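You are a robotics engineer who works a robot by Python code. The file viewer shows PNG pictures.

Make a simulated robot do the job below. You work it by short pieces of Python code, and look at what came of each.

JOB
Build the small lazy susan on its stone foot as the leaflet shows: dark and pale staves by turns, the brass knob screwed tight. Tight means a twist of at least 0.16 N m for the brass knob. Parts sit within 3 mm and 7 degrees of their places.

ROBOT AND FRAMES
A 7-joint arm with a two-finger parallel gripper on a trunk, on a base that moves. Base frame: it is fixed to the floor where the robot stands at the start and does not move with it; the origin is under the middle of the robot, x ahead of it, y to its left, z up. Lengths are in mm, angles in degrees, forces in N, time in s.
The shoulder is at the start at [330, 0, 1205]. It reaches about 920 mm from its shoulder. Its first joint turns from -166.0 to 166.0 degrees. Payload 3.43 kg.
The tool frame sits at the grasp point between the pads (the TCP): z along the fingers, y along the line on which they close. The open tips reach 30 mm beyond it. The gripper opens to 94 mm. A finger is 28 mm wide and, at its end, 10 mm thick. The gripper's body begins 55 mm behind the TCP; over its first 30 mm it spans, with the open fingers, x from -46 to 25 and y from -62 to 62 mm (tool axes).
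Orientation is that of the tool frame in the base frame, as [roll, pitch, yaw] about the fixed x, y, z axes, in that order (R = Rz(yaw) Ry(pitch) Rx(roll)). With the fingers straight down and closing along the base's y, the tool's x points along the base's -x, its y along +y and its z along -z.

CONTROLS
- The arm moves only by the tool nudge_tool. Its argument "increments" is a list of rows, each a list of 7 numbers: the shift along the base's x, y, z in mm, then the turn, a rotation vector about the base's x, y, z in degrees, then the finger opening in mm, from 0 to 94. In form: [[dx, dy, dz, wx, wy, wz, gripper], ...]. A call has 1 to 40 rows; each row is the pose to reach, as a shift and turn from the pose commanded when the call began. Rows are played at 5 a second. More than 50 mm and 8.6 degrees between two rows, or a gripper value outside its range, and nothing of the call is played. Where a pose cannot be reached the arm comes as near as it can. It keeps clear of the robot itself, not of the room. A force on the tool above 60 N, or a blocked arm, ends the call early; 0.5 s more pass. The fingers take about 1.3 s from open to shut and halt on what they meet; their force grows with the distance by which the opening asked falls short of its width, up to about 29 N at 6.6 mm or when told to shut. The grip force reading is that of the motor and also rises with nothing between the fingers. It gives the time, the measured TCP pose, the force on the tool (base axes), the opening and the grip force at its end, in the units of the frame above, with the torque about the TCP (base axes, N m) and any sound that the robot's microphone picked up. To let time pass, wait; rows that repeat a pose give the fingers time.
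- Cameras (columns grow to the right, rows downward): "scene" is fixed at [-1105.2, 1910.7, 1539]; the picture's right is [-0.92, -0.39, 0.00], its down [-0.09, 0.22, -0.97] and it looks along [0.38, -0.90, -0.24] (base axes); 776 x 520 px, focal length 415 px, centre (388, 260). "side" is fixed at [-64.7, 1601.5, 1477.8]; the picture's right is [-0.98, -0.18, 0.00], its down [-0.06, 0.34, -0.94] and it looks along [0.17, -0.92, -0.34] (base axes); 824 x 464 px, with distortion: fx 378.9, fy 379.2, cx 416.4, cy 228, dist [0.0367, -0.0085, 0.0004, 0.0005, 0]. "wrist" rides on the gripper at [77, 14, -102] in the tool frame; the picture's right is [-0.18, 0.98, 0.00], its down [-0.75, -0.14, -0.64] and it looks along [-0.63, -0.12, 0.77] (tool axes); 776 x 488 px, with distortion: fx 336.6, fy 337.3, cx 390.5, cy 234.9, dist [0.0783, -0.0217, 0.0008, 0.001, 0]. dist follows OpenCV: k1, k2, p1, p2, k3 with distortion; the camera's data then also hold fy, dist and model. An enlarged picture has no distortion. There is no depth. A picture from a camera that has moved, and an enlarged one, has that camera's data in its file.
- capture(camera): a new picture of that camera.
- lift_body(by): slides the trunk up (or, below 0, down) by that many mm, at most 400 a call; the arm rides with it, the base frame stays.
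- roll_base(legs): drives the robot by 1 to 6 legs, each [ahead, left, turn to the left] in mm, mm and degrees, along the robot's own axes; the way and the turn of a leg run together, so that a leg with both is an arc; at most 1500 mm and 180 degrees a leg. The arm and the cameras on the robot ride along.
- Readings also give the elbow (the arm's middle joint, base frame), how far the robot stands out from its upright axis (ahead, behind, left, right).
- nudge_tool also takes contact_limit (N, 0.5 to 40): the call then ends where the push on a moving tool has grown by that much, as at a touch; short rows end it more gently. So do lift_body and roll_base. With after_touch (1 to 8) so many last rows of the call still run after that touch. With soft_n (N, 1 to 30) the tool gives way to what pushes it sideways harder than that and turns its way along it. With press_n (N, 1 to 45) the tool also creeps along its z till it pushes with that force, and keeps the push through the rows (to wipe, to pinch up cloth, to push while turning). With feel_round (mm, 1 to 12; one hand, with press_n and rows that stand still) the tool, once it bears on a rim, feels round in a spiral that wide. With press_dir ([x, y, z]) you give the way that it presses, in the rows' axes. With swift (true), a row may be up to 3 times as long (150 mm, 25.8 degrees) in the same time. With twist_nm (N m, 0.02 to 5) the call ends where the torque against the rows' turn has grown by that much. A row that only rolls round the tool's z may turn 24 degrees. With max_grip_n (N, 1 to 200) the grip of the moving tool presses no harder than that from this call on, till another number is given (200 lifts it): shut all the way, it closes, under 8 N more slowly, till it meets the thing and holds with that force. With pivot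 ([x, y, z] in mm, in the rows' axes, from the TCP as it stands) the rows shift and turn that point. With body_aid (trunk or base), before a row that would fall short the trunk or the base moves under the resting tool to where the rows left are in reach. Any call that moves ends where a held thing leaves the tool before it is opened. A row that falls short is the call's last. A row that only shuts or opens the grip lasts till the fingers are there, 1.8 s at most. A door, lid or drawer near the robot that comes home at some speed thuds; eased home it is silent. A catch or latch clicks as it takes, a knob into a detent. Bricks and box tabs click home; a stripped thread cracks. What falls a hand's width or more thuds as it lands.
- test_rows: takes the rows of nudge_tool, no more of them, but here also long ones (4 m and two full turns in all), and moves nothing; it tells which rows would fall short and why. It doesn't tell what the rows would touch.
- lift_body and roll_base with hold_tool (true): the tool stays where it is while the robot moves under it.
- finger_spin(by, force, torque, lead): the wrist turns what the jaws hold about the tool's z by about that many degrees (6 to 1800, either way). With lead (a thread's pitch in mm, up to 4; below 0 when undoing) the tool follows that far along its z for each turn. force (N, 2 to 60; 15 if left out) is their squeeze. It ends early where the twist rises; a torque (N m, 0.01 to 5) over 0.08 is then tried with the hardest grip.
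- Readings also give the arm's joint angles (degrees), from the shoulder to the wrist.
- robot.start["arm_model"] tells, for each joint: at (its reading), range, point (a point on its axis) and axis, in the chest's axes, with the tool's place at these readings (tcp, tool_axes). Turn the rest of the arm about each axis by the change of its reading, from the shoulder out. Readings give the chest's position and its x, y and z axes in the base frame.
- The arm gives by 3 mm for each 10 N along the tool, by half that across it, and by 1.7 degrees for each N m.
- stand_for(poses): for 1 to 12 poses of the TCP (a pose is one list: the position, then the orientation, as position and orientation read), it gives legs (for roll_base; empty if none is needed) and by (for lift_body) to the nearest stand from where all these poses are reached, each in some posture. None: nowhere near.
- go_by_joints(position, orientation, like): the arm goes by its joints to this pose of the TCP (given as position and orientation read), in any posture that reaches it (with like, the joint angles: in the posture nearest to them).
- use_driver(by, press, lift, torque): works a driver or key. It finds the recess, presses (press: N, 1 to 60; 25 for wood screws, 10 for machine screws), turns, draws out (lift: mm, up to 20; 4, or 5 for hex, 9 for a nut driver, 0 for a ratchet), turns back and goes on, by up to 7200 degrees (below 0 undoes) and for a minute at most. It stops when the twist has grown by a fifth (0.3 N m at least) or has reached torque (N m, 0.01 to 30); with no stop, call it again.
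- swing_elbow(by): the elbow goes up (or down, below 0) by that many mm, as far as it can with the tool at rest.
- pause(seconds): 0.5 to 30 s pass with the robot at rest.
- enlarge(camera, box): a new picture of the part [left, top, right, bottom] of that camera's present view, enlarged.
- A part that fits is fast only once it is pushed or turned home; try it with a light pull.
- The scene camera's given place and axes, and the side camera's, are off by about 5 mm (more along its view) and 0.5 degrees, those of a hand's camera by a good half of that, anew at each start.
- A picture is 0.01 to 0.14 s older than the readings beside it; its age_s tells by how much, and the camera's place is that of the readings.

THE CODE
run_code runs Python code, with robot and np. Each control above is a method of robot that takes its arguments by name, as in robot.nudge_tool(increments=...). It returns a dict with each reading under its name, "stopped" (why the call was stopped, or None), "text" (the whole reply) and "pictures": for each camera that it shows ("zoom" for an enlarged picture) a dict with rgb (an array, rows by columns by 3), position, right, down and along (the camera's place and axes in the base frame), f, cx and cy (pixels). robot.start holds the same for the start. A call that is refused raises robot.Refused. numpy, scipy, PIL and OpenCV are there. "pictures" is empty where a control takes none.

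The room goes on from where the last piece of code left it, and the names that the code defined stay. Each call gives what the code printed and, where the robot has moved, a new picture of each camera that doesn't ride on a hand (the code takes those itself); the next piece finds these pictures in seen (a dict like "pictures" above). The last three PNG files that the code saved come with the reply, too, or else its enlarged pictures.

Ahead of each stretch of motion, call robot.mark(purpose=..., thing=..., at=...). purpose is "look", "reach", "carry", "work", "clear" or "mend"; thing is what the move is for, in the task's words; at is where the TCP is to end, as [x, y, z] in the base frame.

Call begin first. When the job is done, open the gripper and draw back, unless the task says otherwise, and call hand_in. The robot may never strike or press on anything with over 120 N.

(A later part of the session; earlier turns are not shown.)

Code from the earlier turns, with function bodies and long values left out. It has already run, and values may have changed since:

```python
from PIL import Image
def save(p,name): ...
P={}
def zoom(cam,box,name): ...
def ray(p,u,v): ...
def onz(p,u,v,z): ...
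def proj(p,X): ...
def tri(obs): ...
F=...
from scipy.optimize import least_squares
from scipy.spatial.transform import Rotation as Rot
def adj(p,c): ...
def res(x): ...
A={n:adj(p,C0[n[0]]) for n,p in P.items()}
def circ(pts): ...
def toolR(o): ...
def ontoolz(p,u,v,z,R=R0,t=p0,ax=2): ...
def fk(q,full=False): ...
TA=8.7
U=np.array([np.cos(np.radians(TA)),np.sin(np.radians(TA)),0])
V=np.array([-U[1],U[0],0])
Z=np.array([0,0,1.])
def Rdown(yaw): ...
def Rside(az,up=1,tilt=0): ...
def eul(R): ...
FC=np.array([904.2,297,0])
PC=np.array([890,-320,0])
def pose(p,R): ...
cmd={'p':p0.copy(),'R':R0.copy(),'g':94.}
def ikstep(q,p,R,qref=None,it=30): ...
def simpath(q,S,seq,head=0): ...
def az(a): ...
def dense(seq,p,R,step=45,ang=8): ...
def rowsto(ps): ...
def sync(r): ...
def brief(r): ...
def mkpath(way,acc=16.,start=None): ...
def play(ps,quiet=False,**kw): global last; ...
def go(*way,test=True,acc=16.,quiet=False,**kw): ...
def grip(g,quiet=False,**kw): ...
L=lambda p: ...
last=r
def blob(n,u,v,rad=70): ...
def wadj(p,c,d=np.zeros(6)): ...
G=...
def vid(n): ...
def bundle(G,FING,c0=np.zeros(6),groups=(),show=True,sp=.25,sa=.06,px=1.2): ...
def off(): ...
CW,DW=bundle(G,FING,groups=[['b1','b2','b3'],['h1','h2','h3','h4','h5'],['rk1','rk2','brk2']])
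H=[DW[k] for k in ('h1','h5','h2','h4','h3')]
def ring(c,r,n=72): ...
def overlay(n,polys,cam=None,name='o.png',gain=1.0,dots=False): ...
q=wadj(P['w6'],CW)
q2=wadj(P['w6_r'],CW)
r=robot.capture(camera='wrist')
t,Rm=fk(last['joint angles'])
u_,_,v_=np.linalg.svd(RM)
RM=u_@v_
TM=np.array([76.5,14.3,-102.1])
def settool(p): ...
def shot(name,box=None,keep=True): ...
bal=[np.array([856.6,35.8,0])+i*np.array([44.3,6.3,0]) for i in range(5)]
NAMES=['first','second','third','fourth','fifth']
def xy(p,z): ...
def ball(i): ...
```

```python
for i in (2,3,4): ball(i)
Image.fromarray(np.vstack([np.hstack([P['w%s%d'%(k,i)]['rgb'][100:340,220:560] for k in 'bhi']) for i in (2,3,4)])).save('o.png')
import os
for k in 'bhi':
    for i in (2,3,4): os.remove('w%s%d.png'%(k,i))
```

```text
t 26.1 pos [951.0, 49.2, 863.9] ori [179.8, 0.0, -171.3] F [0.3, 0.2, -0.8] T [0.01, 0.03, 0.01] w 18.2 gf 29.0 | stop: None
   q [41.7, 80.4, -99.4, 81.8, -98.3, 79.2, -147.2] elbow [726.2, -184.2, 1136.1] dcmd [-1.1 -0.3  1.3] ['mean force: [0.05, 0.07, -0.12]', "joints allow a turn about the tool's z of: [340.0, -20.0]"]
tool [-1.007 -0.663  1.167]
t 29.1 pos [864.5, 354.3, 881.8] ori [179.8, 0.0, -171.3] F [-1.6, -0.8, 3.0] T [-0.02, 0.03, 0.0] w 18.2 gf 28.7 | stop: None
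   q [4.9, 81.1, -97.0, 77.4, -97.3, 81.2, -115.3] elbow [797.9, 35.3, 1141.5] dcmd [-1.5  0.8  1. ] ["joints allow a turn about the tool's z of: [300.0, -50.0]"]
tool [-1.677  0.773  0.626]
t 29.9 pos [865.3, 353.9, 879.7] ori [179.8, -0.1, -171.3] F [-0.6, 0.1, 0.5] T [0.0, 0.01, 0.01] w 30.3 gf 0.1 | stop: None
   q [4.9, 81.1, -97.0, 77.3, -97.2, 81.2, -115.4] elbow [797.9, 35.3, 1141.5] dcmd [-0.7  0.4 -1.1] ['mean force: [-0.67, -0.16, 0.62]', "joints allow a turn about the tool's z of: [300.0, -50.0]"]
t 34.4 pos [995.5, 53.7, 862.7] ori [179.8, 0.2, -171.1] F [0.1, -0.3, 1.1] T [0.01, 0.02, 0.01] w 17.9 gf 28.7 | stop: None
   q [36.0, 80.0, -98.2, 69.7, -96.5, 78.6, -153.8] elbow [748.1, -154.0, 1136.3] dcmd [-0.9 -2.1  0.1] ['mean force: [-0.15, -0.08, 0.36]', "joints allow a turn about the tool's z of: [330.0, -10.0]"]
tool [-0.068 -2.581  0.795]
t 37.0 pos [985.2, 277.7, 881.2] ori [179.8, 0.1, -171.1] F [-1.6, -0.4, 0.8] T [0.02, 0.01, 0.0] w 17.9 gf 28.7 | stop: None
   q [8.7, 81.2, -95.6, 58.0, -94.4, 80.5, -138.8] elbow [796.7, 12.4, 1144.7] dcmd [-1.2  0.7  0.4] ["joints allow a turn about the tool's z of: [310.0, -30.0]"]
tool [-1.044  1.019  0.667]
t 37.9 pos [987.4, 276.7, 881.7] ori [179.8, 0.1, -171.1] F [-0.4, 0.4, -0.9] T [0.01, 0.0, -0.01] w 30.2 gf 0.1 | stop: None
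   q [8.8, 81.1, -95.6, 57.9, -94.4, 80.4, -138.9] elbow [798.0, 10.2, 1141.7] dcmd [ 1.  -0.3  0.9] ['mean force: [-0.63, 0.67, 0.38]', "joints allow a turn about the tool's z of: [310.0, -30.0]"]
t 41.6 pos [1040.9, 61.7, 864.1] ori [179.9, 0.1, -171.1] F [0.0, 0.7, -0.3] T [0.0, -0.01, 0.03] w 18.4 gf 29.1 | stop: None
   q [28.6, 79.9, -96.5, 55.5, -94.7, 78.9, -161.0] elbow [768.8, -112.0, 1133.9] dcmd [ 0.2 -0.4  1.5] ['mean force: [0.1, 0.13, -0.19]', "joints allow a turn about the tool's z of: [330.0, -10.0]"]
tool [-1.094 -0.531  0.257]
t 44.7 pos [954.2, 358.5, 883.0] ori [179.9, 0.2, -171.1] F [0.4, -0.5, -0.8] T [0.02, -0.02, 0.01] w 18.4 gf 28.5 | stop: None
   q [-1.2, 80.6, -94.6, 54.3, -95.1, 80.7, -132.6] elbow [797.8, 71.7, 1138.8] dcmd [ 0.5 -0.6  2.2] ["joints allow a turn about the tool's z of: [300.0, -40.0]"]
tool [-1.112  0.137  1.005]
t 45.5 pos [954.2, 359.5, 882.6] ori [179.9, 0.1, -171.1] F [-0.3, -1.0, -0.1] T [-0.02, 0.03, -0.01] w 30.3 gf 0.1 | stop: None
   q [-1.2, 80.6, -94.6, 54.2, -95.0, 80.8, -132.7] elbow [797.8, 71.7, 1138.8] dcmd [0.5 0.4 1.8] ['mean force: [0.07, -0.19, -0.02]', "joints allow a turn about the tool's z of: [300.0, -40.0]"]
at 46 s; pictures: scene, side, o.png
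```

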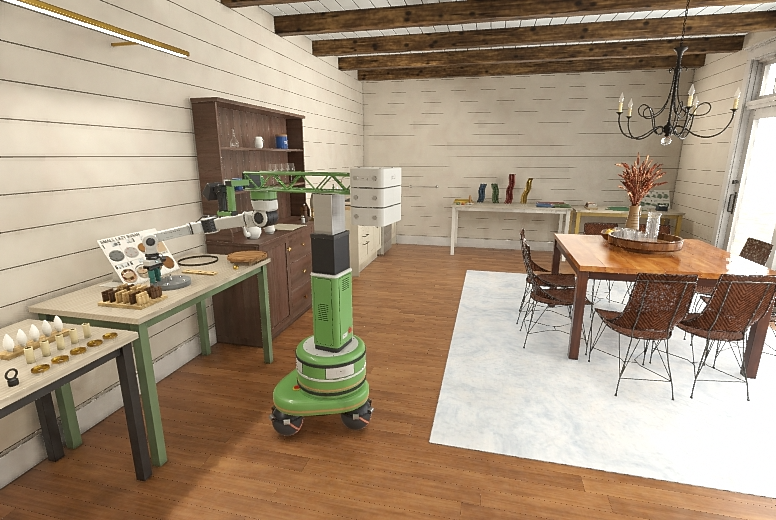

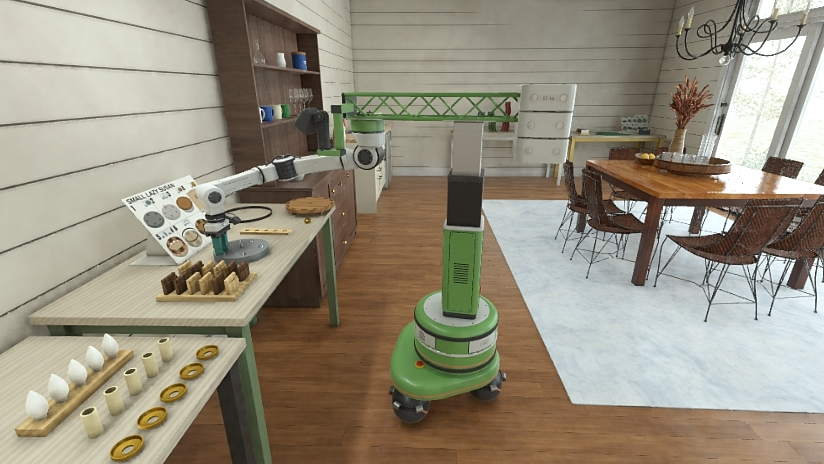

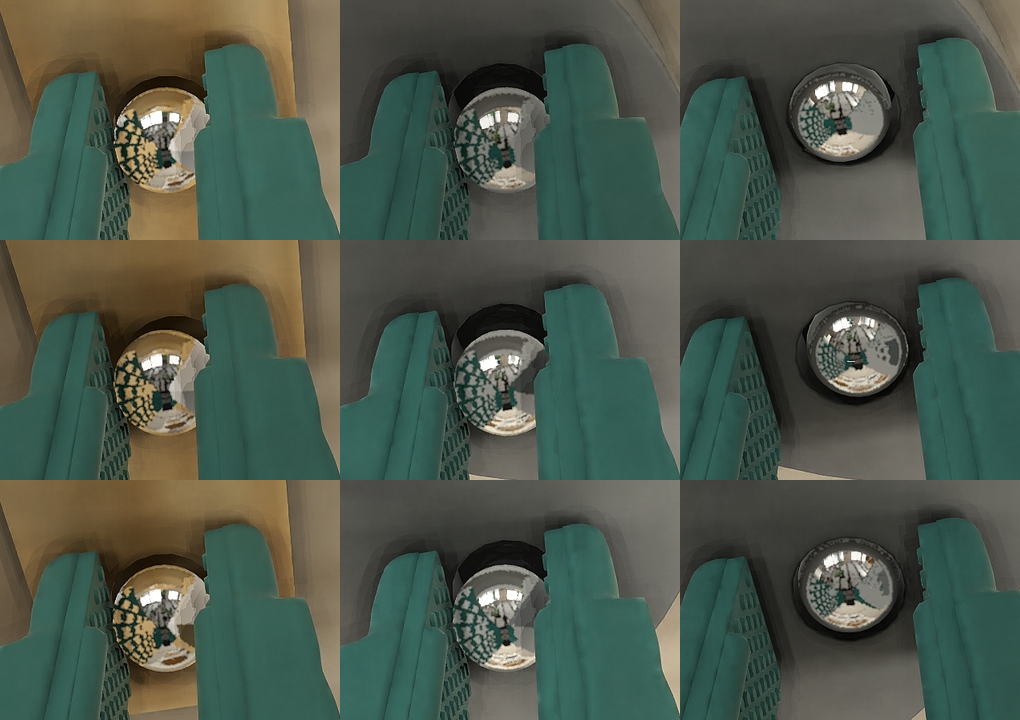

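```python
G['plate']=[('w_plate',347,318),('w1_plate',239,287.5)]
CW,DW=bundle({k:v for k,v in G.items()},{},groups=[['b1','b2','b3'],['h1','h2','h3','h4','h5'],['rk1','rk2','brk2']],sp=.6,sa=.08)
q=wadj(P['w1_plate'],CW)
print(tri([(q,239,287.5),(A['s_plate'],412,166)]))
for z in (868,871):
    print(z,circ([onz(q,u,v,z) for u,v in [(100,88),(250,112),(400,215),(472,330),(440,415),(350,437),(200,405),(60,325)]]),onz(q,239,287.5,z))
qn=np.array(last['joint angles']);Bnow=np.array([100,30,0.])
lift=[([950,355,960],Rdown(TA-10)),([900,300,1020],Rdown(TA-70))]
for Bn,a1,a2 in [([-150,-10,0],-12,15),([-120,0,0],-15,20),([-180,0,0],-10,8.7)]:
    Bn=np.array(Bn,float);sft=Bnow-Bn
    seq=[(PC-215*az(a1)+870*Z,Rside(a1,1)),(PC-125*az(a1)+858*Z,Rside(a1,1)),(PC-125*az(a1)+930*Z,Rside(a1,1)),([800,-20,930],Rside((a1+a2)/2,1)),(FC-125*az(a2)+930*Z,Rside(a2,1)),(FC-125*az(a2)+875*Z,Rside(a2,1)),(FC-200*az(a2)+875*Z,Rside(a2,1))]
    seq=[([720,0,990],Rot.from_rotvec(-np.radians(45)*V).as_matrix()@Rdown(TA-90))]+seq
    seq=lift+[(np.array(p)+sft,R) for p,R in seq]
    print(Bn);simpath(qn,Bnow+[330,0,1205],seq)
    d=dense(seq,cmd['p'],cmd['R'],step=80,ang=20)
    print(len(d),robot.test_rows(increments=rowsto([(p,R,40) for p,R in d[:40]]))['text'])
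```

```text
cam [-0.638  0.232  0.008  0.162 -0.117  0.2  ] rms 0.33655248166645463 max 1.999054134542666
[[ 0.279 -0.136  0.096 -0.013 -0.037 -0.018]
 [-0.08  -0.247 -0.072 -0.022  0.01  -0.017]
 [-0.375  1.199  0.119  0.021  0.021  0.014]
 [-0.005 -0.185  0.171 -0.009 -0.007 -0.001]
 [ 0.155  0.002 -0.353  0.    -0.003 -0.001]]
h1 [836.778 267.543 855.825]
h2 [858.619 352.924 855.824]
h3 [946.381 358.509 855.825]
h4 [979.193 276.486 855.824]
h5 [911.365 220.383 855.826]
pin_top [906.929 295.548 891.65 ]
b1 [856.5    35.841 845.192]
b2 [900.804  42.138 845.191]
b3 [944.88   48.598 845.191]
rk1 [835.862   8.093 840.037]
rk2 [828.951  56.696 840.04 ]
brk2 [1054.633   89.792  840.039]
plate [ 893.05  -326.444  869.13 ]
fingers []
(array([ 892.351, -323.602,  870.965]), [0.1, 0.1])
868 (array([ 891.476, -326.711]), np.float64(136.9570949407868), array([-4.273,  4.454, -0.044, -1.201, -0.261,  0.039,  0.096,  1.042])) [ 894.053 -327.324  868.   ]
871 (array([ 889.868, -322.864]), np.float64(136.1183967371515), array([-4.247,  4.427, -0.044, -1.194, -0.259,  0.038,  0.096,  1.035])) [ 892.43  -323.474  871.   ]
[-150.  -10.    0.]
[950. 355. 960.] [   1.   87.  -92.   59.  -92.   87. -120.] 0 0 elbow [ 801.   61. 1184.]
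[ 900.  300. 1020.] [ 13.  92. -89.  80. -88.  91. -51.] 0 0 elbow [ 800.  -14. 1218.]
[970.  40. 990.] [  58.   87.  -93.  114. -131.   61.  -32.] 0 0 elbow [ 658. -264. 1183.]
[ 930. -235.  870.] [ 110.   33.  -95.   99. -163.    5.  -73.] 0 0 elbow [ 395. -172.  894.]
[1018. -254.  858.] [  85.   35.  -76.   80. -160.   -0.  -77.] 0 0 elbow [ 487. -184.  905.]
[1018. -254.  930.] [  85.   36.  -72.   90. -154.   10.  -81.] 0 0 elbow [ 484. -193.  912.]
[1050.   20.  930.] [  52.   14.  -49.  100. -164.   19.  -93.] 1 1 elbow [524. -44. 852.]
[1033.  305.  930.] [ -61.   19.   52.   90. -164.   14. -120.] 1 1 elbow [525. 143. 863.]
[1033.  305.  875.] [ -53.   16.   41.   81. -156.    4. -125.] 0 0 elbow [529. 120. 857.]
[961. 285. 875.] [-100.   10.   87.   97. -164.    8. -116.] 0 0 elbow [455. 104. 841.]
26 every row is in reach
[-120.    0.    0.]
[950. 355. 960.] [   1.   87.  -92.   59.  -92.   87. -120.] 0 0 elbow [ 801.   61. 1184.]
[ 900.  300. 1020.] [ 13.  92. -89.  80. -88.  91. -51.] 0 0 elbow [ 800.  -14. 1218.]
[940.  30. 990.] [  62.   87.  -93.  120. -132.   62.  -30.] 0 0 elbow [ 638. -279. 1185.]
[ 902. -234.  870.] [ 120.   31. -101.  104. -163.    6.  -77.] 0 0 elbow [ 371. -146.  882.]
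[ 989. -258.  858.] [  92.   30.  -78.   85. -160.    2.  -81.] 0 0 elbow [ 460. -165.  889.]
[ 989. -258.  930.] [  91.   31.  -73.   95. -155.   13.  -85.] 0 0 elbow [ 461. -170.  892.]
[1020.   10.  930.] [  71.   14.  -67.  104. -160.   19.  -97.] 0 0 elbow [495. -55. 848.]
[1007.  284.  930.] [ -13.   10.   -4.  100. -164.   20.  -97.] 14 8 elbow [529.  56. 847.]
[1007.  284.  875.] [ -15.    9.   -3.   90. -164.    9. -105.] 0 0 elbow [520.  56. 845.]
[936. 259. 875.] [ -16.   -3.   -1.  103. -162.   11. -108.] 0 0 elbow [448.  36. 833.]
26 every row is in reach
[-180.    0.    0.]
[950. 355. 960.] [   1.   87.  -92.   59.  -92.   87. -120.] 0 0 elbow [ 801.   61. 1184.]
[ 900.  300. 1020.] [ 13.  92. -89.  80. -88.  91. -51.] 0 0 elbow [ 800.  -14. 1218.]
[1000.   30.  990.] [  57.   86.  -92.  108. -129.   58.  -37.] 0 0 elbow [ 664. -259. 1178.]
[ 958. -253.  870.] [ 101.   38.  -90.   92. -163.    2.  -69.] 0 0 elbow [ 424. -200.  912.]
[1047. -268.  858.] [  77.   41.  -74.   71. -159.   -4.  -72.] 0 0 elbow [ 519. -206.  931.]
[1047. -268.  930.] [  80.   43.  -72.   81. -153.    6.  -76.] 0 0 elbow [ 511. -221.  942.]
[1080.   10.  930.] [  36.   16.  -32.   94. -164.   18.  -95.] 3 2 elbow [550. -33. 858.]
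[1061.  308.  930.] [ -67.   28.   64.   83. -164.    8. -131.] 0 0 elbow [536. 193. 887.]
[1061.  308.  875.] [ -59.   24.   52.   73. -158.   -2. -131.] 0 0 elbow [544. 161. 876.]
[987. 297. 875.] [ -90.   20.   82.   87. -150.    0. -141.] 0 0 elbow [467. 164. 859.]
26 every row is in reach
at 46 s; pictures: scene, side
```

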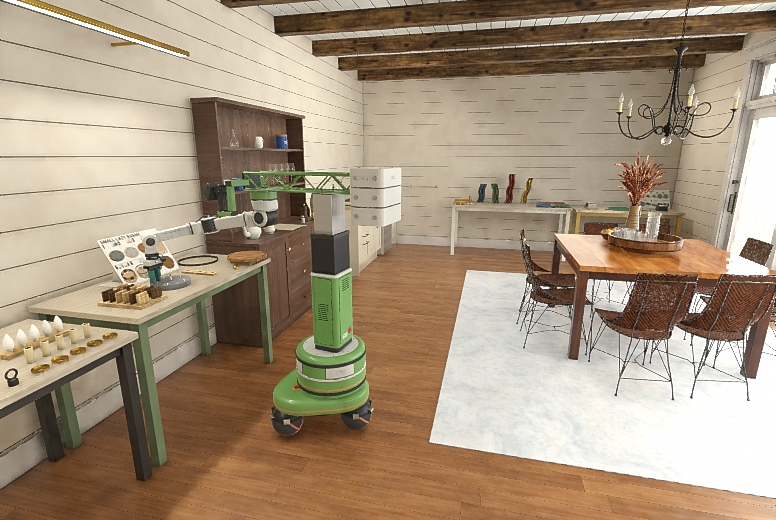

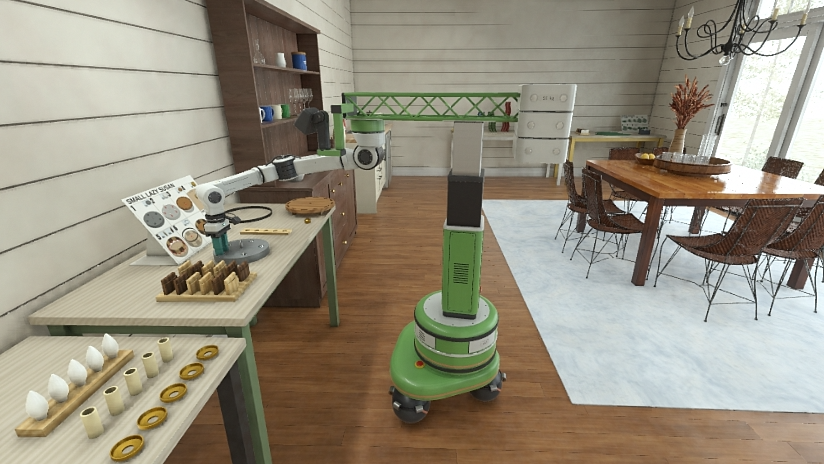

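```python
PC=np.array([898,-323,0.]);FC=np.array([913,296,0.])
for Bn,a1,a2 in [([-150,-10,-150],-12,15),([-180,-10,-200],-10,12),([-150,40,-150],-5,20)]:
    Bn=np.array(Bn,float);sft=Bnow-Bn
    seq=[(PC-215*az(a1)+870*Z,Rside(a1,1)),(PC-125*az(a1)+858*Z,Rside(a1,1)),(PC-125*az(a1)+920*Z,Rside(a1,1)),([810,-20,920],Rside((a1+a2)/2,1)),(FC-125*az(a2)+920*Z,Rside(a2,1)),(FC-125*az(a2)+875*Z,Rside(a2,1)),(FC-200*az(a2)+875*Z,Rside(a2,1))]
    seq=[([760,0,960],Rot.from_rotvec(-np.radians(45)*V).as_matrix()@Rdown(TA-90))]+seq
    seq=lift+[(np.array(p)+sft,R) for p,R in seq]
    print(Bn);simpath(qn,Bnow+[330,0,1205],seq)
    d=dense(seq,cmd['p'],cmd['R'],step=80,ang=20)
    print(len(d),robot.test_rows(increments=rowsto([(p,R,40) for p,R in d[:40]]))['text'])
```

```text
[-150.  -10. -150.]
[950. 355. 960.] [   1.   87.  -92.   59.  -92.   87. -120.] 0 0 elbow [ 801.   61. 1184.]
[ 900.  300. 1020.] [ 13.  92. -89.  80. -88.  91. -51.] 0 0 elbow [ 800.  -14. 1218.]
[1010.   40. 1110.] [  55.   94.  -81.  105. -115.   65.  -42.] 0 0 elbow [ 674. -250. 1239.]
[ 938. -238. 1020.] [ 102.   45.  -83.  116. -164.   27.  -58.] 2 1 elbow [ 413. -239.  947.]
[1026. -257. 1008.] [  84.   45.  -71.   98. -164.   22.  -63.] 0 0 elbow [ 495. -236.  952.]
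[1026. -257. 1070.] [  81.   49.  -66.  102. -159.   29.  -64.] 0 0 elbow [ 507. -252.  974.]
[1060.   20. 1070.] [  42.   27.  -39.  113. -164.   43.  -81.] 15 6 elbow [589. -80. 887.]
[1042.  304. 1070.] [ -35.   25.   19.  108. -164.   41.  -96.] 50 19 elbow [590. 126. 883.]
[1042.  304. 1025.] [ -59.   26.   50.  101. -164.   30. -115.] 20 9 elbow [550. 172. 882.]
[ 970.  284. 1025.] [ -86.   24.   79.  115. -164.   33. -123.] 11 5 elbow [477. 186. 870.]
26 every row is in reach
[-180.  -10. -200.]
[950. 355. 960.] [   1.   87.  -92.   59.  -92.   87. -120.] 0 0 elbow [ 801.   61. 1184.]
[ 900.  300. 1020.] [ 13.  92. -89.  80. -88.  91. -51.] 0 0 elbow [ 800.  -14. 1218.]
[1040.   40. 1160.] [  51.   97.  -77.   96. -110.   67.  -49.] 0 0 elbow [ 688. -234. 1260.]
[ 966. -246. 1070.] [  94.   57.  -80.  114. -164.   30.  -46.] 3 1 elbow [ 443. -288. 1011.]
[1055. -261. 1058.] [  79.   57.  -71.   96. -164.   24.  -52.] 0 0 elbow [ 524. -275. 1012.]
[1055. -261. 1120.] [  78.   62.  -68.   98. -158.   29.  -53.] 0 0 elbow [ 533. -290. 1045.]
[1090.   20. 1120.] [  41.   39.  -42.  110. -164.   48.  -70.] 23 8 elbow [ 639. -118.  934.]
[1071.  310. 1120.] [ -12.   34.  -10.  107. -164.   52.  -77.] 83 27 elbow [660.  87. 917.]
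[1071.  310. 1075.] [ -38.   29.   24.  103. -164.   39.  -96.] 60 24 elbow [604. 148. 898.]
[ 997.  294. 1075.] [ -74.   29.   65.  115. -164.   39. -117.] 40 16 elbow [516. 209. 890.]
27 every row is in reach
[-150.   40. -150.]
[950. 355. 960.] [   1.   87.  -92.   59.  -92.   87. -120.] 0 0 elbow [ 801.   61. 1184.]
[ 900.  300. 1020.] [ 13.  92. -89.  80. -88.  91. -51.] 0 0 elbow [ 800.  -14. 1218.]
[1010.  -10. 1110.] [  61.   92.  -80.  104. -113.   63.  -50.] 0 0 elbow [ 644. -275. 1226.]
[ 934. -314. 1020.] [ 102.   64.  -90.  101. -147.    5.  -58.] 0 0 elbow [ 397. -305. 1044.]
[1023. -322. 1008.] [  86.   64.  -85.   84. -146.    2.  -60.] 0 0 elbow [ 488. -303. 1048.]
[1023. -322. 1070.] [  87.   70.  -83.   88. -141.    7.  -60.] 0 0 elbow [ 487. -317. 1080.]
[1060.  -30. 1070.] [  64.   44.  -65.  108. -159.   33.  -69.] 0 0 elbow [ 578. -196.  949.]
[1046.  243. 1070.] [  13.   27.  -30.  109. -164.   42.  -83.] 20 7 elbow [625.   3. 889.]
[1046.  243. 1025.] [   7.   21.  -22.  105. -164.   34.  -92.] 10 5 elbow [595.  23. 871.]
[ 975.  218. 1025.] [  10.    9.  -21.  118. -164.   38.  -99.] 1 0 elbow [527.  26. 845.]
28 every row is in reach
at 46 s; pictures: scene, side
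```

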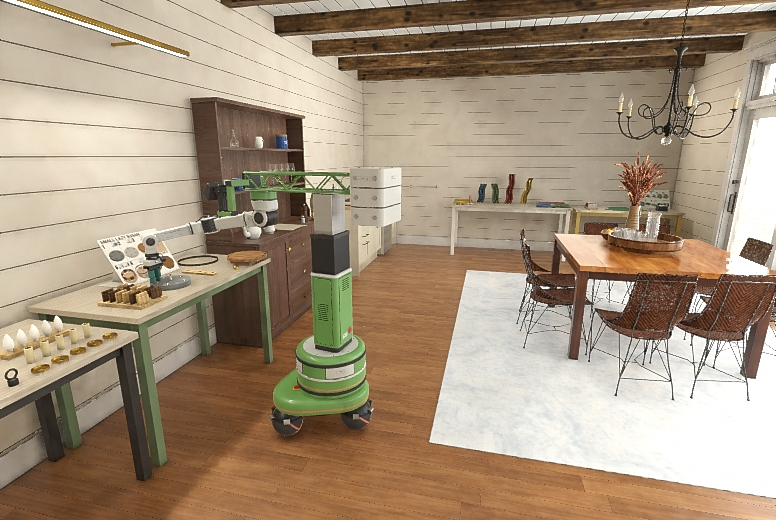

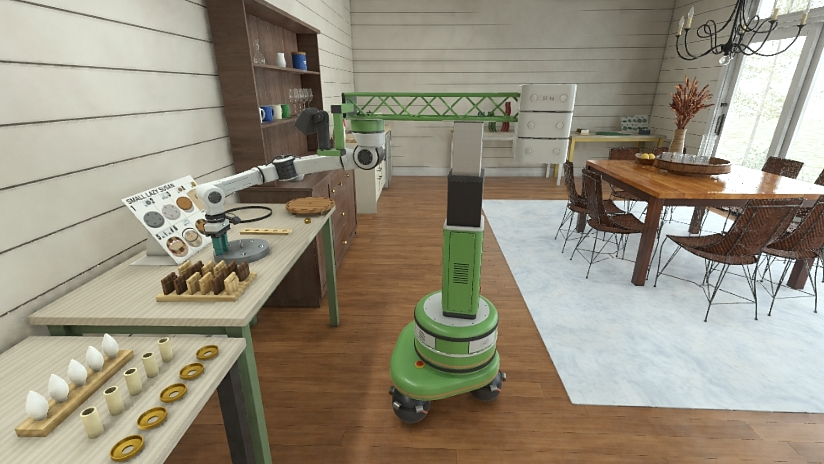

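```python
robot.mark(purpose='reach',thing='wooden plate',at=L(PC-125*az(-10)+857*Z))
c=cmd['p'].copy()
go(dict(p=xy(c,935),b=30,g=36),dict(p=[915,325,1025],R=Rdown(TA-85),g=38))
shot('w7');shot('w7z',[190,0,620,270]);
```

```text
t 49.4 pos [914.4, 326.0, 1024.9] ori [180.0, 0.3, 103.7] F [0.8, -1.1, 0.4] T [0.0, 0.0, 0.01] w 37.2 gf 0.1 | stop: None
   q [7.9, 92.4, -88.6, 73.6, -88.3, 92.2, -38.1] elbow [803.3, 15.5, 1220.6] dcmd [-0.6  1.  -0.1] ["joints allow a turn about the tool's z of: [210.0, -130.0]"]
at 49 s; pictures: scene, side, w7.png, w7z.png
```

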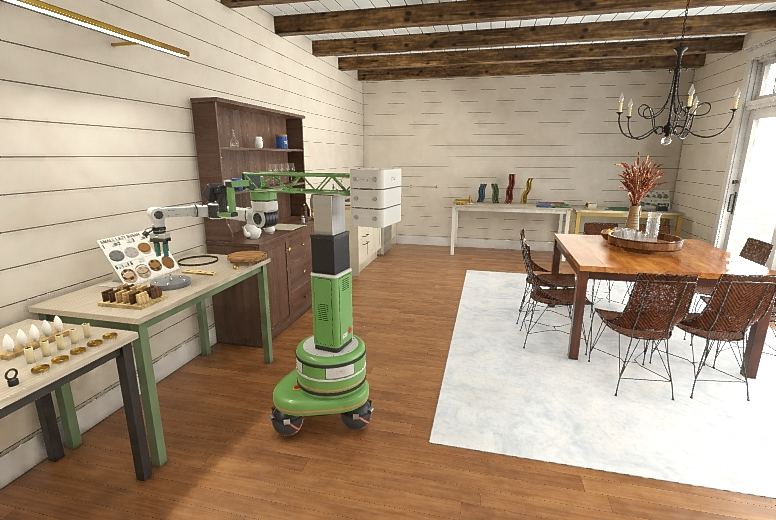

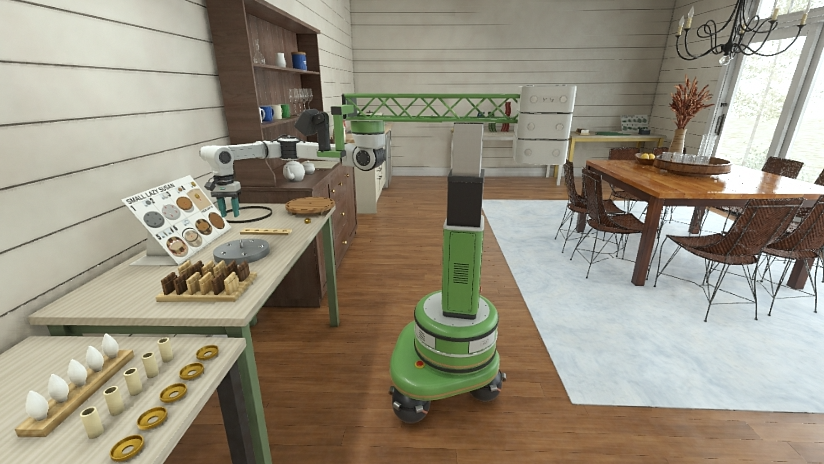

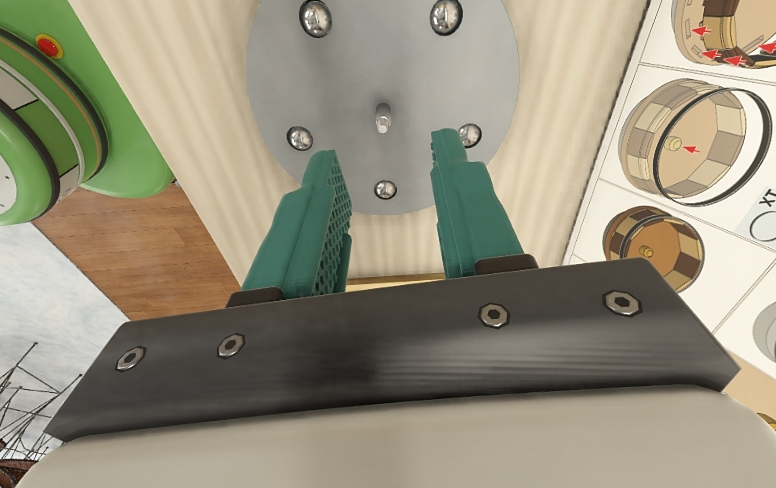

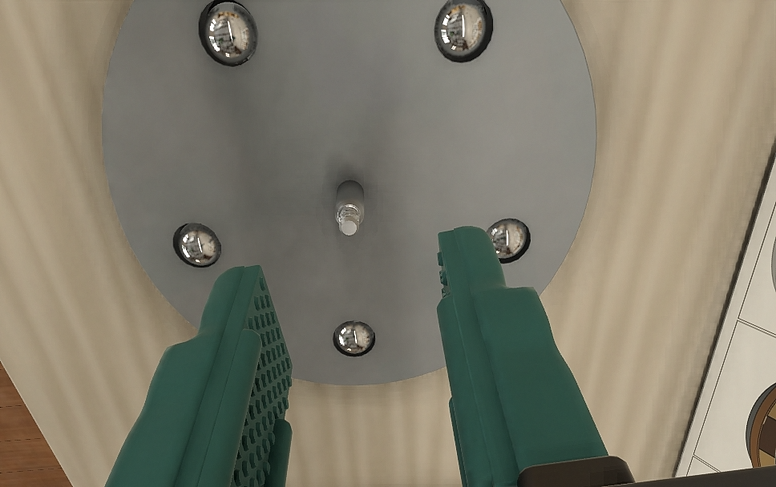

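```python
for k,uv in {'h2':(228,33),'h3':(463,29),'h1':(197,245),'h5':(354,338.5),'pin_top':(348.5,228)}.items(): G[k].append(('w7z',)+uv)
G['h1'].append(('w6',384.5,219));G['h2'].append(('w6_r',525,275));G['h5'].append(('wi1',386,212))
def bundle(G,c0=np.zeros(6),groups=(),show=True,sp=.6,sa=.1,px=1.2,cp=6):
    keys=list(G);views=sorted({vid(n) for k in G for n,_,_ in G[k]})
    X0=np.array([tri([(P[a],u,v) for a,u,v in G[k]])[0] for k in keys])
    def res(x):
        c=x[:6];dv=x[6:6+6*len(views)].reshape(-1,6);X=x[6+6*len(views):].reshape(-1,3)
        cam={};r=[]
        for k,Xk in zip(keys,X):
            for a,u,v in G[k]:
                if a not in cam: cam[a]=wadj(P[a],c,dv[views.index(vid(a))])
                r+=list((proj(cam[a],Xk)[0]-[u,v])/px)
        r+=list(c[:3]/cp)+list(c[3:]/.3)+list((dv/[sp,sp,sp,sa,sa,sa]).ravel())
        D=dict(zip(keys,X))
        for g in groups:
            z=np.array([D[k][2] for k in g]); r+=list((z-z.mean())/.05)
        return np.array(r)
    s=least_squares(res,np.r_[c0,np.zeros(6*len(views)),X0.ravel()],loss='soft_l1')
    x=s.x;X=x[6+6*len(views):].reshape(-1,3);D=dict(zip(keys,X))
    if show:
        print('cam',x[:6],'rms',np.sqrt((s.fun**2).mean()),'max',np.abs(s.fun).max());print(x[6:6+6*len(views)].reshape(-1,6))
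        for k in keys: print(k,D[k])
    return x[:6],D
def vid(n): return tuple(np.round(P[n]['position'],1))
GR=[['b1','b2','b3'],['h1','h2','h3','h4','h5'],['rk1','rk2','brk2']]
CW,DW=bundle(G,groups=GR)
print(circ([DW['h%d'%i] for i in range(1,6)]))
p=shot('w7l',[590,0,776,300],keep=False);Image.fromarray(np.rot90(p['rgb'],1)).save('o.png')
shot('w7p',[350,90,420,145]);
```

```text
cam [-6.435 -0.623  0.24   0.136 -0.013 -0.003] rms 0.3444536577884219 max 2.007946834408715
[[ 0.232 -0.156  0.107 -0.019 -0.051 -0.028]
 [-0.151 -0.122 -0.063 -0.012  0.029 -0.017]
 [-0.717  1.205  0.06   0.032  0.05   0.024]
 [ 0.03  -0.037 -0.197 -0.009  0.002 -0.003]
 [-0.133 -0.043  0.227 -0.005 -0.009  0.026]
 [ 0.013  0.156 -0.431  0.002 -0.002  0.001]
 [ 0.829 -0.414  0.3   -0.004 -0.006  0.001]
 [-0.009  0.003 -0.045 -0.008 -0.002 -0.004]]
h1 [841.438 267.883 855.445]
h2 [862.957 353.359 855.447]
h3 [950.632 359.267 855.445]
h4 [983.546 277.331 855.444]
h5 [916.006 221.123 855.445]
pin_top [910.878 295.859 892.315]
b1 [862.057  36.345 844.608]
b2 [906.315  42.819 844.606]
b3 [950.334  49.481 844.607]
rk1 [841.478   8.502 839.53 ]
rk2 [834.386  57.119 839.533]
brk2 [1059.482   91.193  839.532]
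plate [ 899.85  -325.598  868.29 ]
(array([910.927, 295.815]), np.float64(74.8920667325275), array([ 0.001,  0.025, -0.041,  0.042, -0.027]))
at 49 s; pictures: o.png, w7p.png
```

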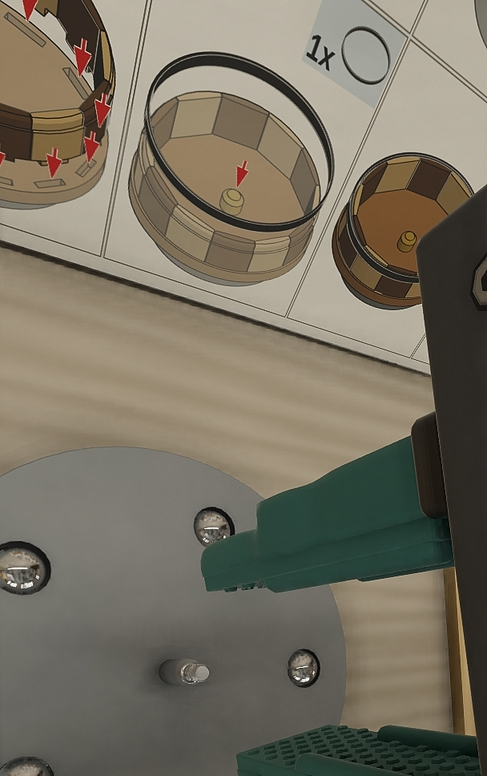

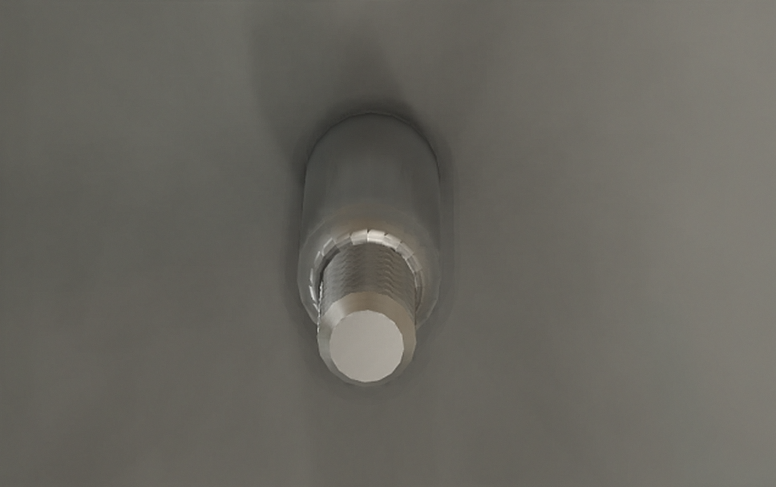

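```python
CW[2]+=5.3
for k in DW: DW[k]=DW[k]-[0,0,5.3]
# fixed cameras against the hand camera's points
def fitfixed(pre,obs):
    def res(c):
        r=[]
        for n,u,v,X in obs: r+=list(proj(adj(P[n],c),X)[0]-[u,v])
        return np.r_[r,c[:3]/8,c[3:]/.4]
    s=least_squares(res,np.zeros(6),loss='soft_l1');print(pre,s.x,np.abs(s.fun).max());return s.x
CF={}
for pre in 'sc':
    CF[pre]=fitfixed(pre,[(n,u,v,DW[k]) for k in F if k in DW and k!='plate' for n,u,v in F[k] if n[0]==pre])
def cam(n): return wadj(P[n],CW) if n[0]=='w' else adj(P[n],CF[n[0]])
def T(*obs): return tri([(cam(n),u,v) for n,u,v in obs])
PL=T(('s_plate',412,166),('c_plate',407,211),('w_plate',347,318),('w1_plate',239,287.5));print('plate',PL)
print('knob',T(('s_plate',387,312),('c_plate',297,318),('w1_plate',473,108)))
zp=PL[0][2]
print('hole',circ([onz(cam('w1_plate'),u,v,zp) for u,v in [(227,284),(252,291),(235,279),(244,296),(246,282),(232,292)]]))
a=onz(cam('s_plate'),350,233,zp);o,d=ray(cam('s_plate'),350,261);print('rim',a,o+d*(a[1]-o[1])/d[1])
a=onz(cam('s_foot'),400,307,850.2);o,d=ray(cam('s_foot'),405,358);print('foot side',a,o+d*(a[1]-o[1])/d[1])
print('edge',[onz(cam('w7'),u,v,821) for u,v in [(65,0),(150,147),(235,275)]],[onz(cam('w1_plate'),u,v,821) for u,v in [(180,77),(340,5)]])
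print('rail',[onz(cam('s_plate'),u,v,821) for u,v in [(484,279),(509,278),(248,276),(272,276)]])
r=robot.roll_base(legs=[[-250,-20,0]]);last=r;brief(r);print(r['robot x, y, heading'])
```

```text
s [ 0.412 -1.193 -5.626 -0.08   0.086  0.176] 1.14223238466775
c [ 1.88   3.063 -1.113  0.159  0.039 -0.192] 1.5250751878377855
plate (array([ 898.99 , -324.213,  863.823]), [1.3, 0.7, 0.6, 1.0])
knob (array([ 824.115, -126.466,  839.772]), [1.3, 0.5, 1.3])
hole (array([ 900.077, -323.936]), np.float64(7.105403666028588), array([-0.323, -0.365, -0.424, -0.269,  0.683,  0.605]))
rim [ 874.838 -192.375  863.823] [ 876.687 -192.375  846.667]
foot side [818.624 355.984 850.2  ] [820.419 355.984 820.922]
edge [array([681.817, 346.541, 821.   ]), array([694.429, 235.978, 821.   ]), array([729.486,  62.591, 821.   ])] [array([ 783.045, -295.683,  821.   ]), array([ 762.395, -174.971,  821.   ])]
rail [array([ 821.099, -248.206,  821.   ]), array([ 807.262, -252.756,  821.   ]), array([ 961.852, -227.522,  821.   ]), array([ 947.787, -230.173,  821.   ])]
t 51.4 pos [662.6, 306.8, 1027.1] ori [180.0, 0.3, 103.8] F [-0.1, 0.2, 0.2] T [0.02, -0.02, -0.03] w 37.2 gf 0.1 | stop: None
   q [7.9, 92.4, -88.6, 73.5, -88.3, 92.2, -38.2] elbow [551.1, -5.0, 1216.9] dcmd [-252.4  -18.2    2.1] []
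[-149.8, 12.6, 0.1]
at 51 s; pictures: scene, side
```

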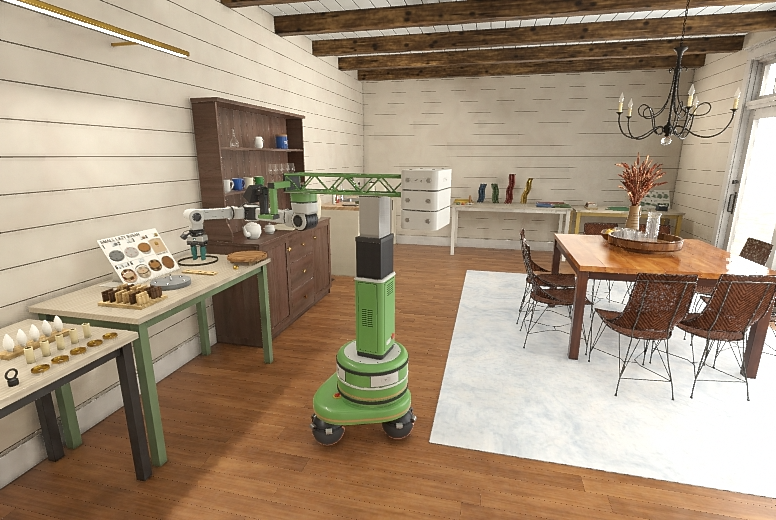

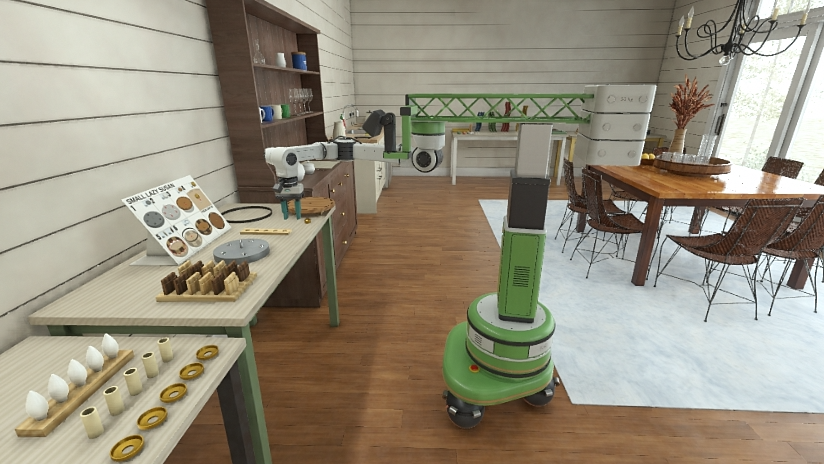

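```python
cmd['p']=np.array([663.8,305.8,1025.]);cmd['R']=Rdown(TA-85+.1)
PC=np.array([899.3,-324.2,0]);FC=np.array([910.9,295.8,0]);a1=-4;a2=16
way=[dict(p=[660,0,975],R=Rot.from_rotvec(-np.radians(50)*V).as_matrix()@Rdown(TA-93),b=120,g=36),dict(p=PC-240*az(a1)+866*Z,R=Rside(a1,1),b=40,g=35),dict(p=PC-195*az(a1)+855.5*Z,v=20)]
ps=mkpath(way)
seq=[(PC-126*az(a1)+856*Z,Rside(a1,1)),(PC-126*az(a1)+925*Z,Rside(a1,1)),([810,-20,925],Rside((a1+a2)/2,1)),(FC-126*az(a2)+925*Z,Rside(a2,1)),(FC-126*az(a2)+870*Z,Rside(a2,1)),(FC-200*az(a2)+870*Z,Rside(a2,1))]
d=[(p,R) for p,R,g in ps[1::2]]+dense(seq,ps[-1][0],ps[-1][1],step=60,ang=20)
tt=robot.test_rows(increments=rowsto([(p,R,40) for p,R in d[:40]]))['text'];print(len(ps),len(d),tt)
if 'every row' in tt:
    play(ps);shot('w8');
```

```text
18 26 every row is in reach
t 55.3 pos [703.0, -310.1, 856.2] ori [90.0, -0.2, 85.6] F [0.5, -0.4, 0.3] T [-0.01, 0.01, 0.02] w 35.0 gf 0.2 | stop: None
   q [95.9, 52.1, -98.4, 80.7, -145.3, -12.9, -72.0] elbow [185.9, -282.9, 968.4] dcmd [-1.8  0.5  0.7] ["joints allow a turn about the tool's z of: [270.0, -110.0]"]
at 55 s; pictures: scene, side, w8.png
```

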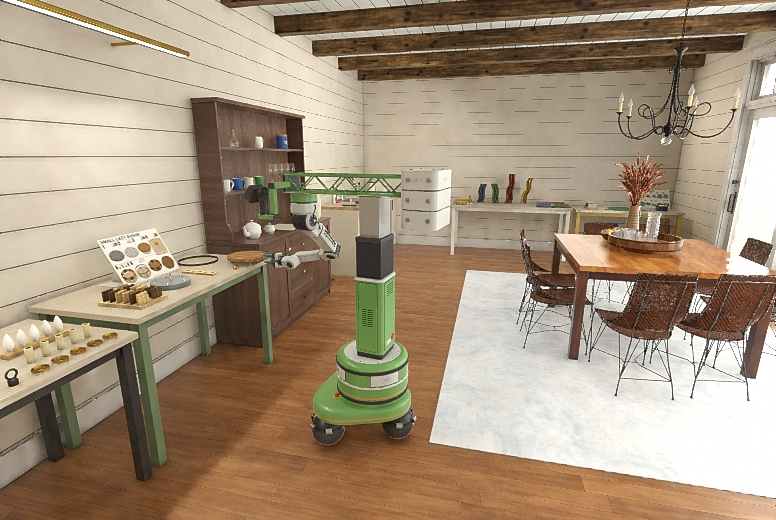

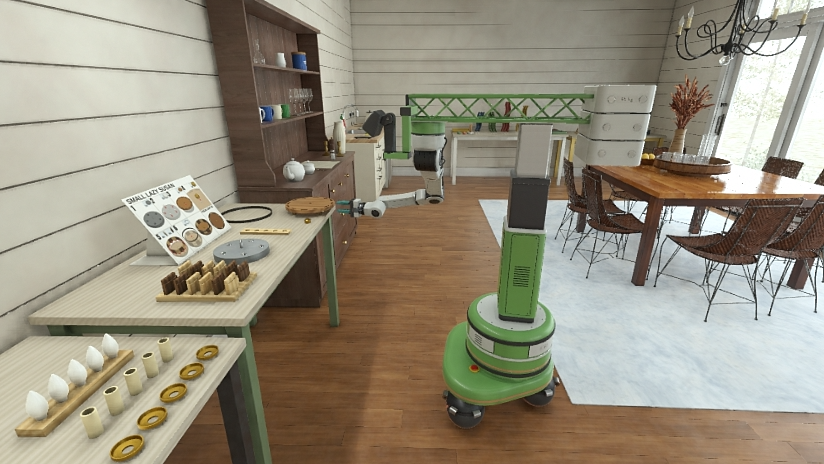

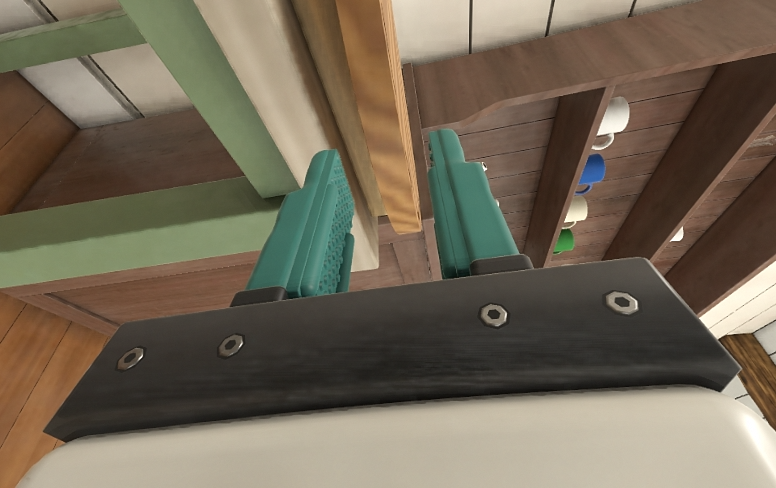

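```python
shot('w8z',[250,0,520,280],keep=False)
overlay('w8z',[ring(PC+863.8*Z,134,90),ring(PC+847*Z,134,90)],dots=True)
zoom('side',[280,185,370,230],'s8');
```

```text
at 55 s; pictures: o.png, s8.png
```

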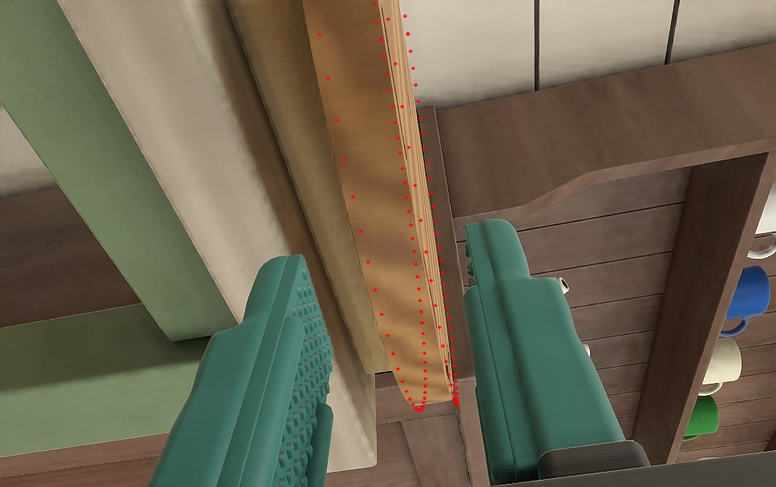

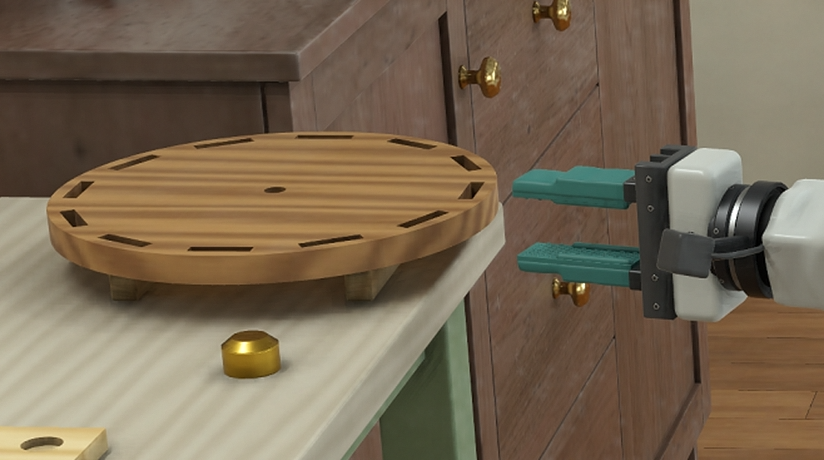

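```python
t=PC-125*az(a1)+853.6*Z
r=go(dict(p=t-55*az(a1),b=5),dict(p=t,v=12),contact_limit=5)
if not r['stopped']:
    grip(0)
shot('w9',[250,0,520,280]);zoom('side',[280,185,370,230],'s9');
```

```text
t 58.6 pos [774.9, -315.6, 854.2] ori [90.1, -0.2, 85.6] F [0.5, -0.2, -0.1] T [-0.01, -0.03, -0.05] w 35.0 gf 0.0 | stop: None
   q [80.9, 54.6, -93.5, 66.0, -139.1, -16.9, -73.5] elbow [263.3, -282.2, 985.2] dcmd [ 0.3 -0.1  0.6] ["joints allow a turn about the tool's z of: [260.0, -110.0]"]
t 60.0 pos [774.1, -315.4, 854.8] ori [90.1, -0.2, 85.6] F [0.0, -0.2, 0.5] T [-0.03, 0.02, -0.02] w 22.5 gf 28.4 | stop: None
   q [80.8, 54.6, -93.5, 65.8, -139.1, -17.0, -73.5] elbow [263.1, -280.9, 982.5] dcmd [-0.5  0.1  1.2] ['mean force: [-0.03, -0.14, 0.17]', "joints allow a turn about the tool's z of: [260.0, -110.0]"]
at 60 s; pictures: scene, side, w9.png, s9.png
```

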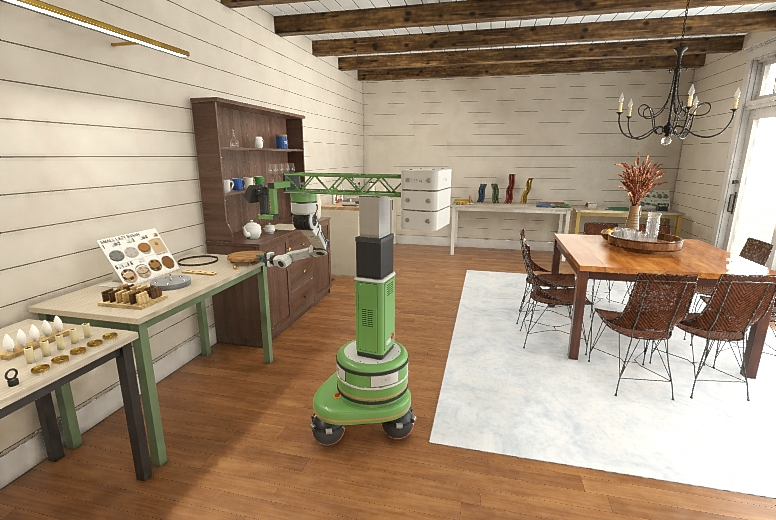

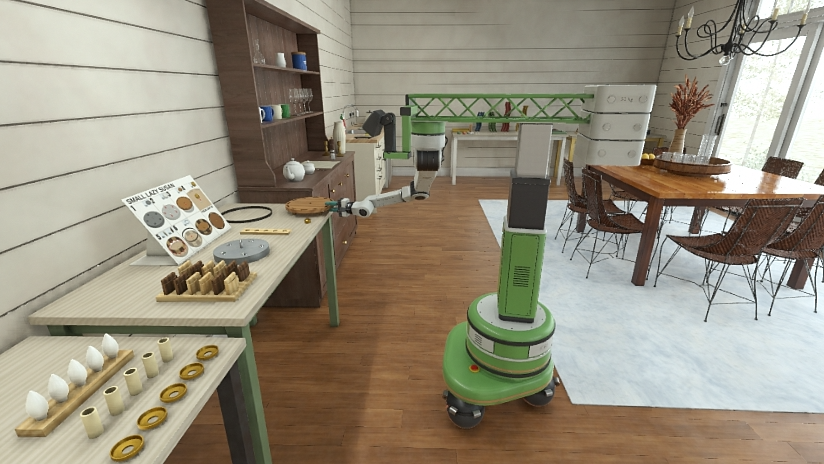

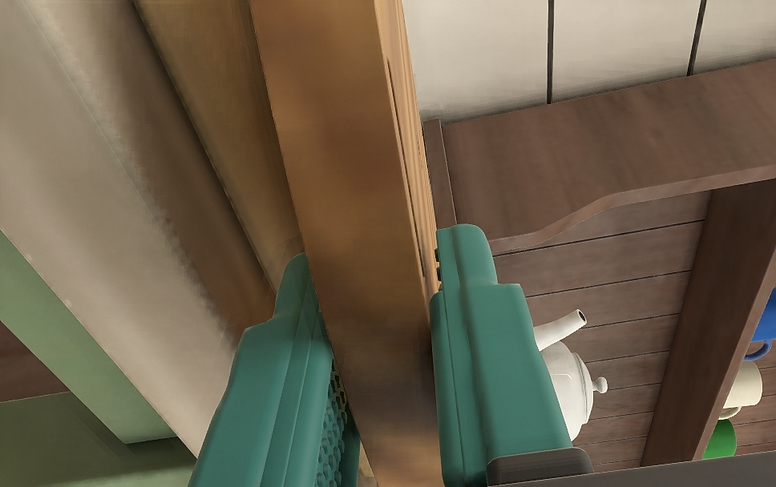

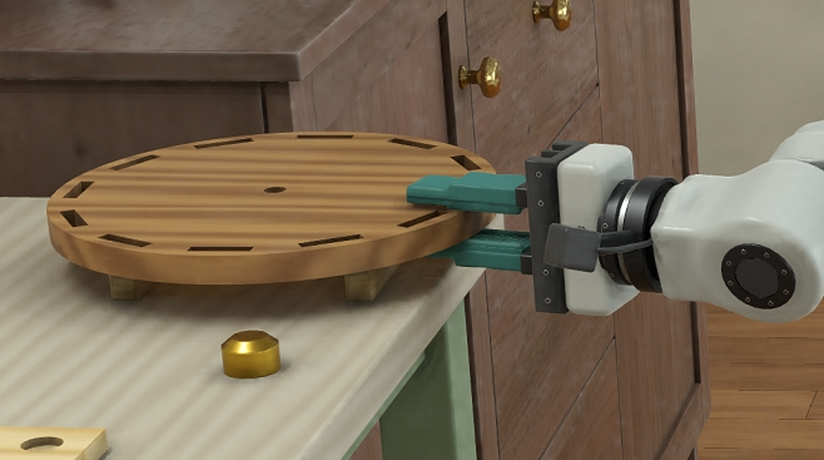

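```python
zoom('side',[318,196,346,218],'s9');zoom('scene',[255,248,279,268],'c9')
p=shot('w9',[320,130,460,300],keep=False);Image.fromarray(np.clip(p['rgb']*1.6,0,255).astype(np.uint8)).save('o.png')
```

```text
at 60 s; pictures: s9.png, c9.png, o.png
```

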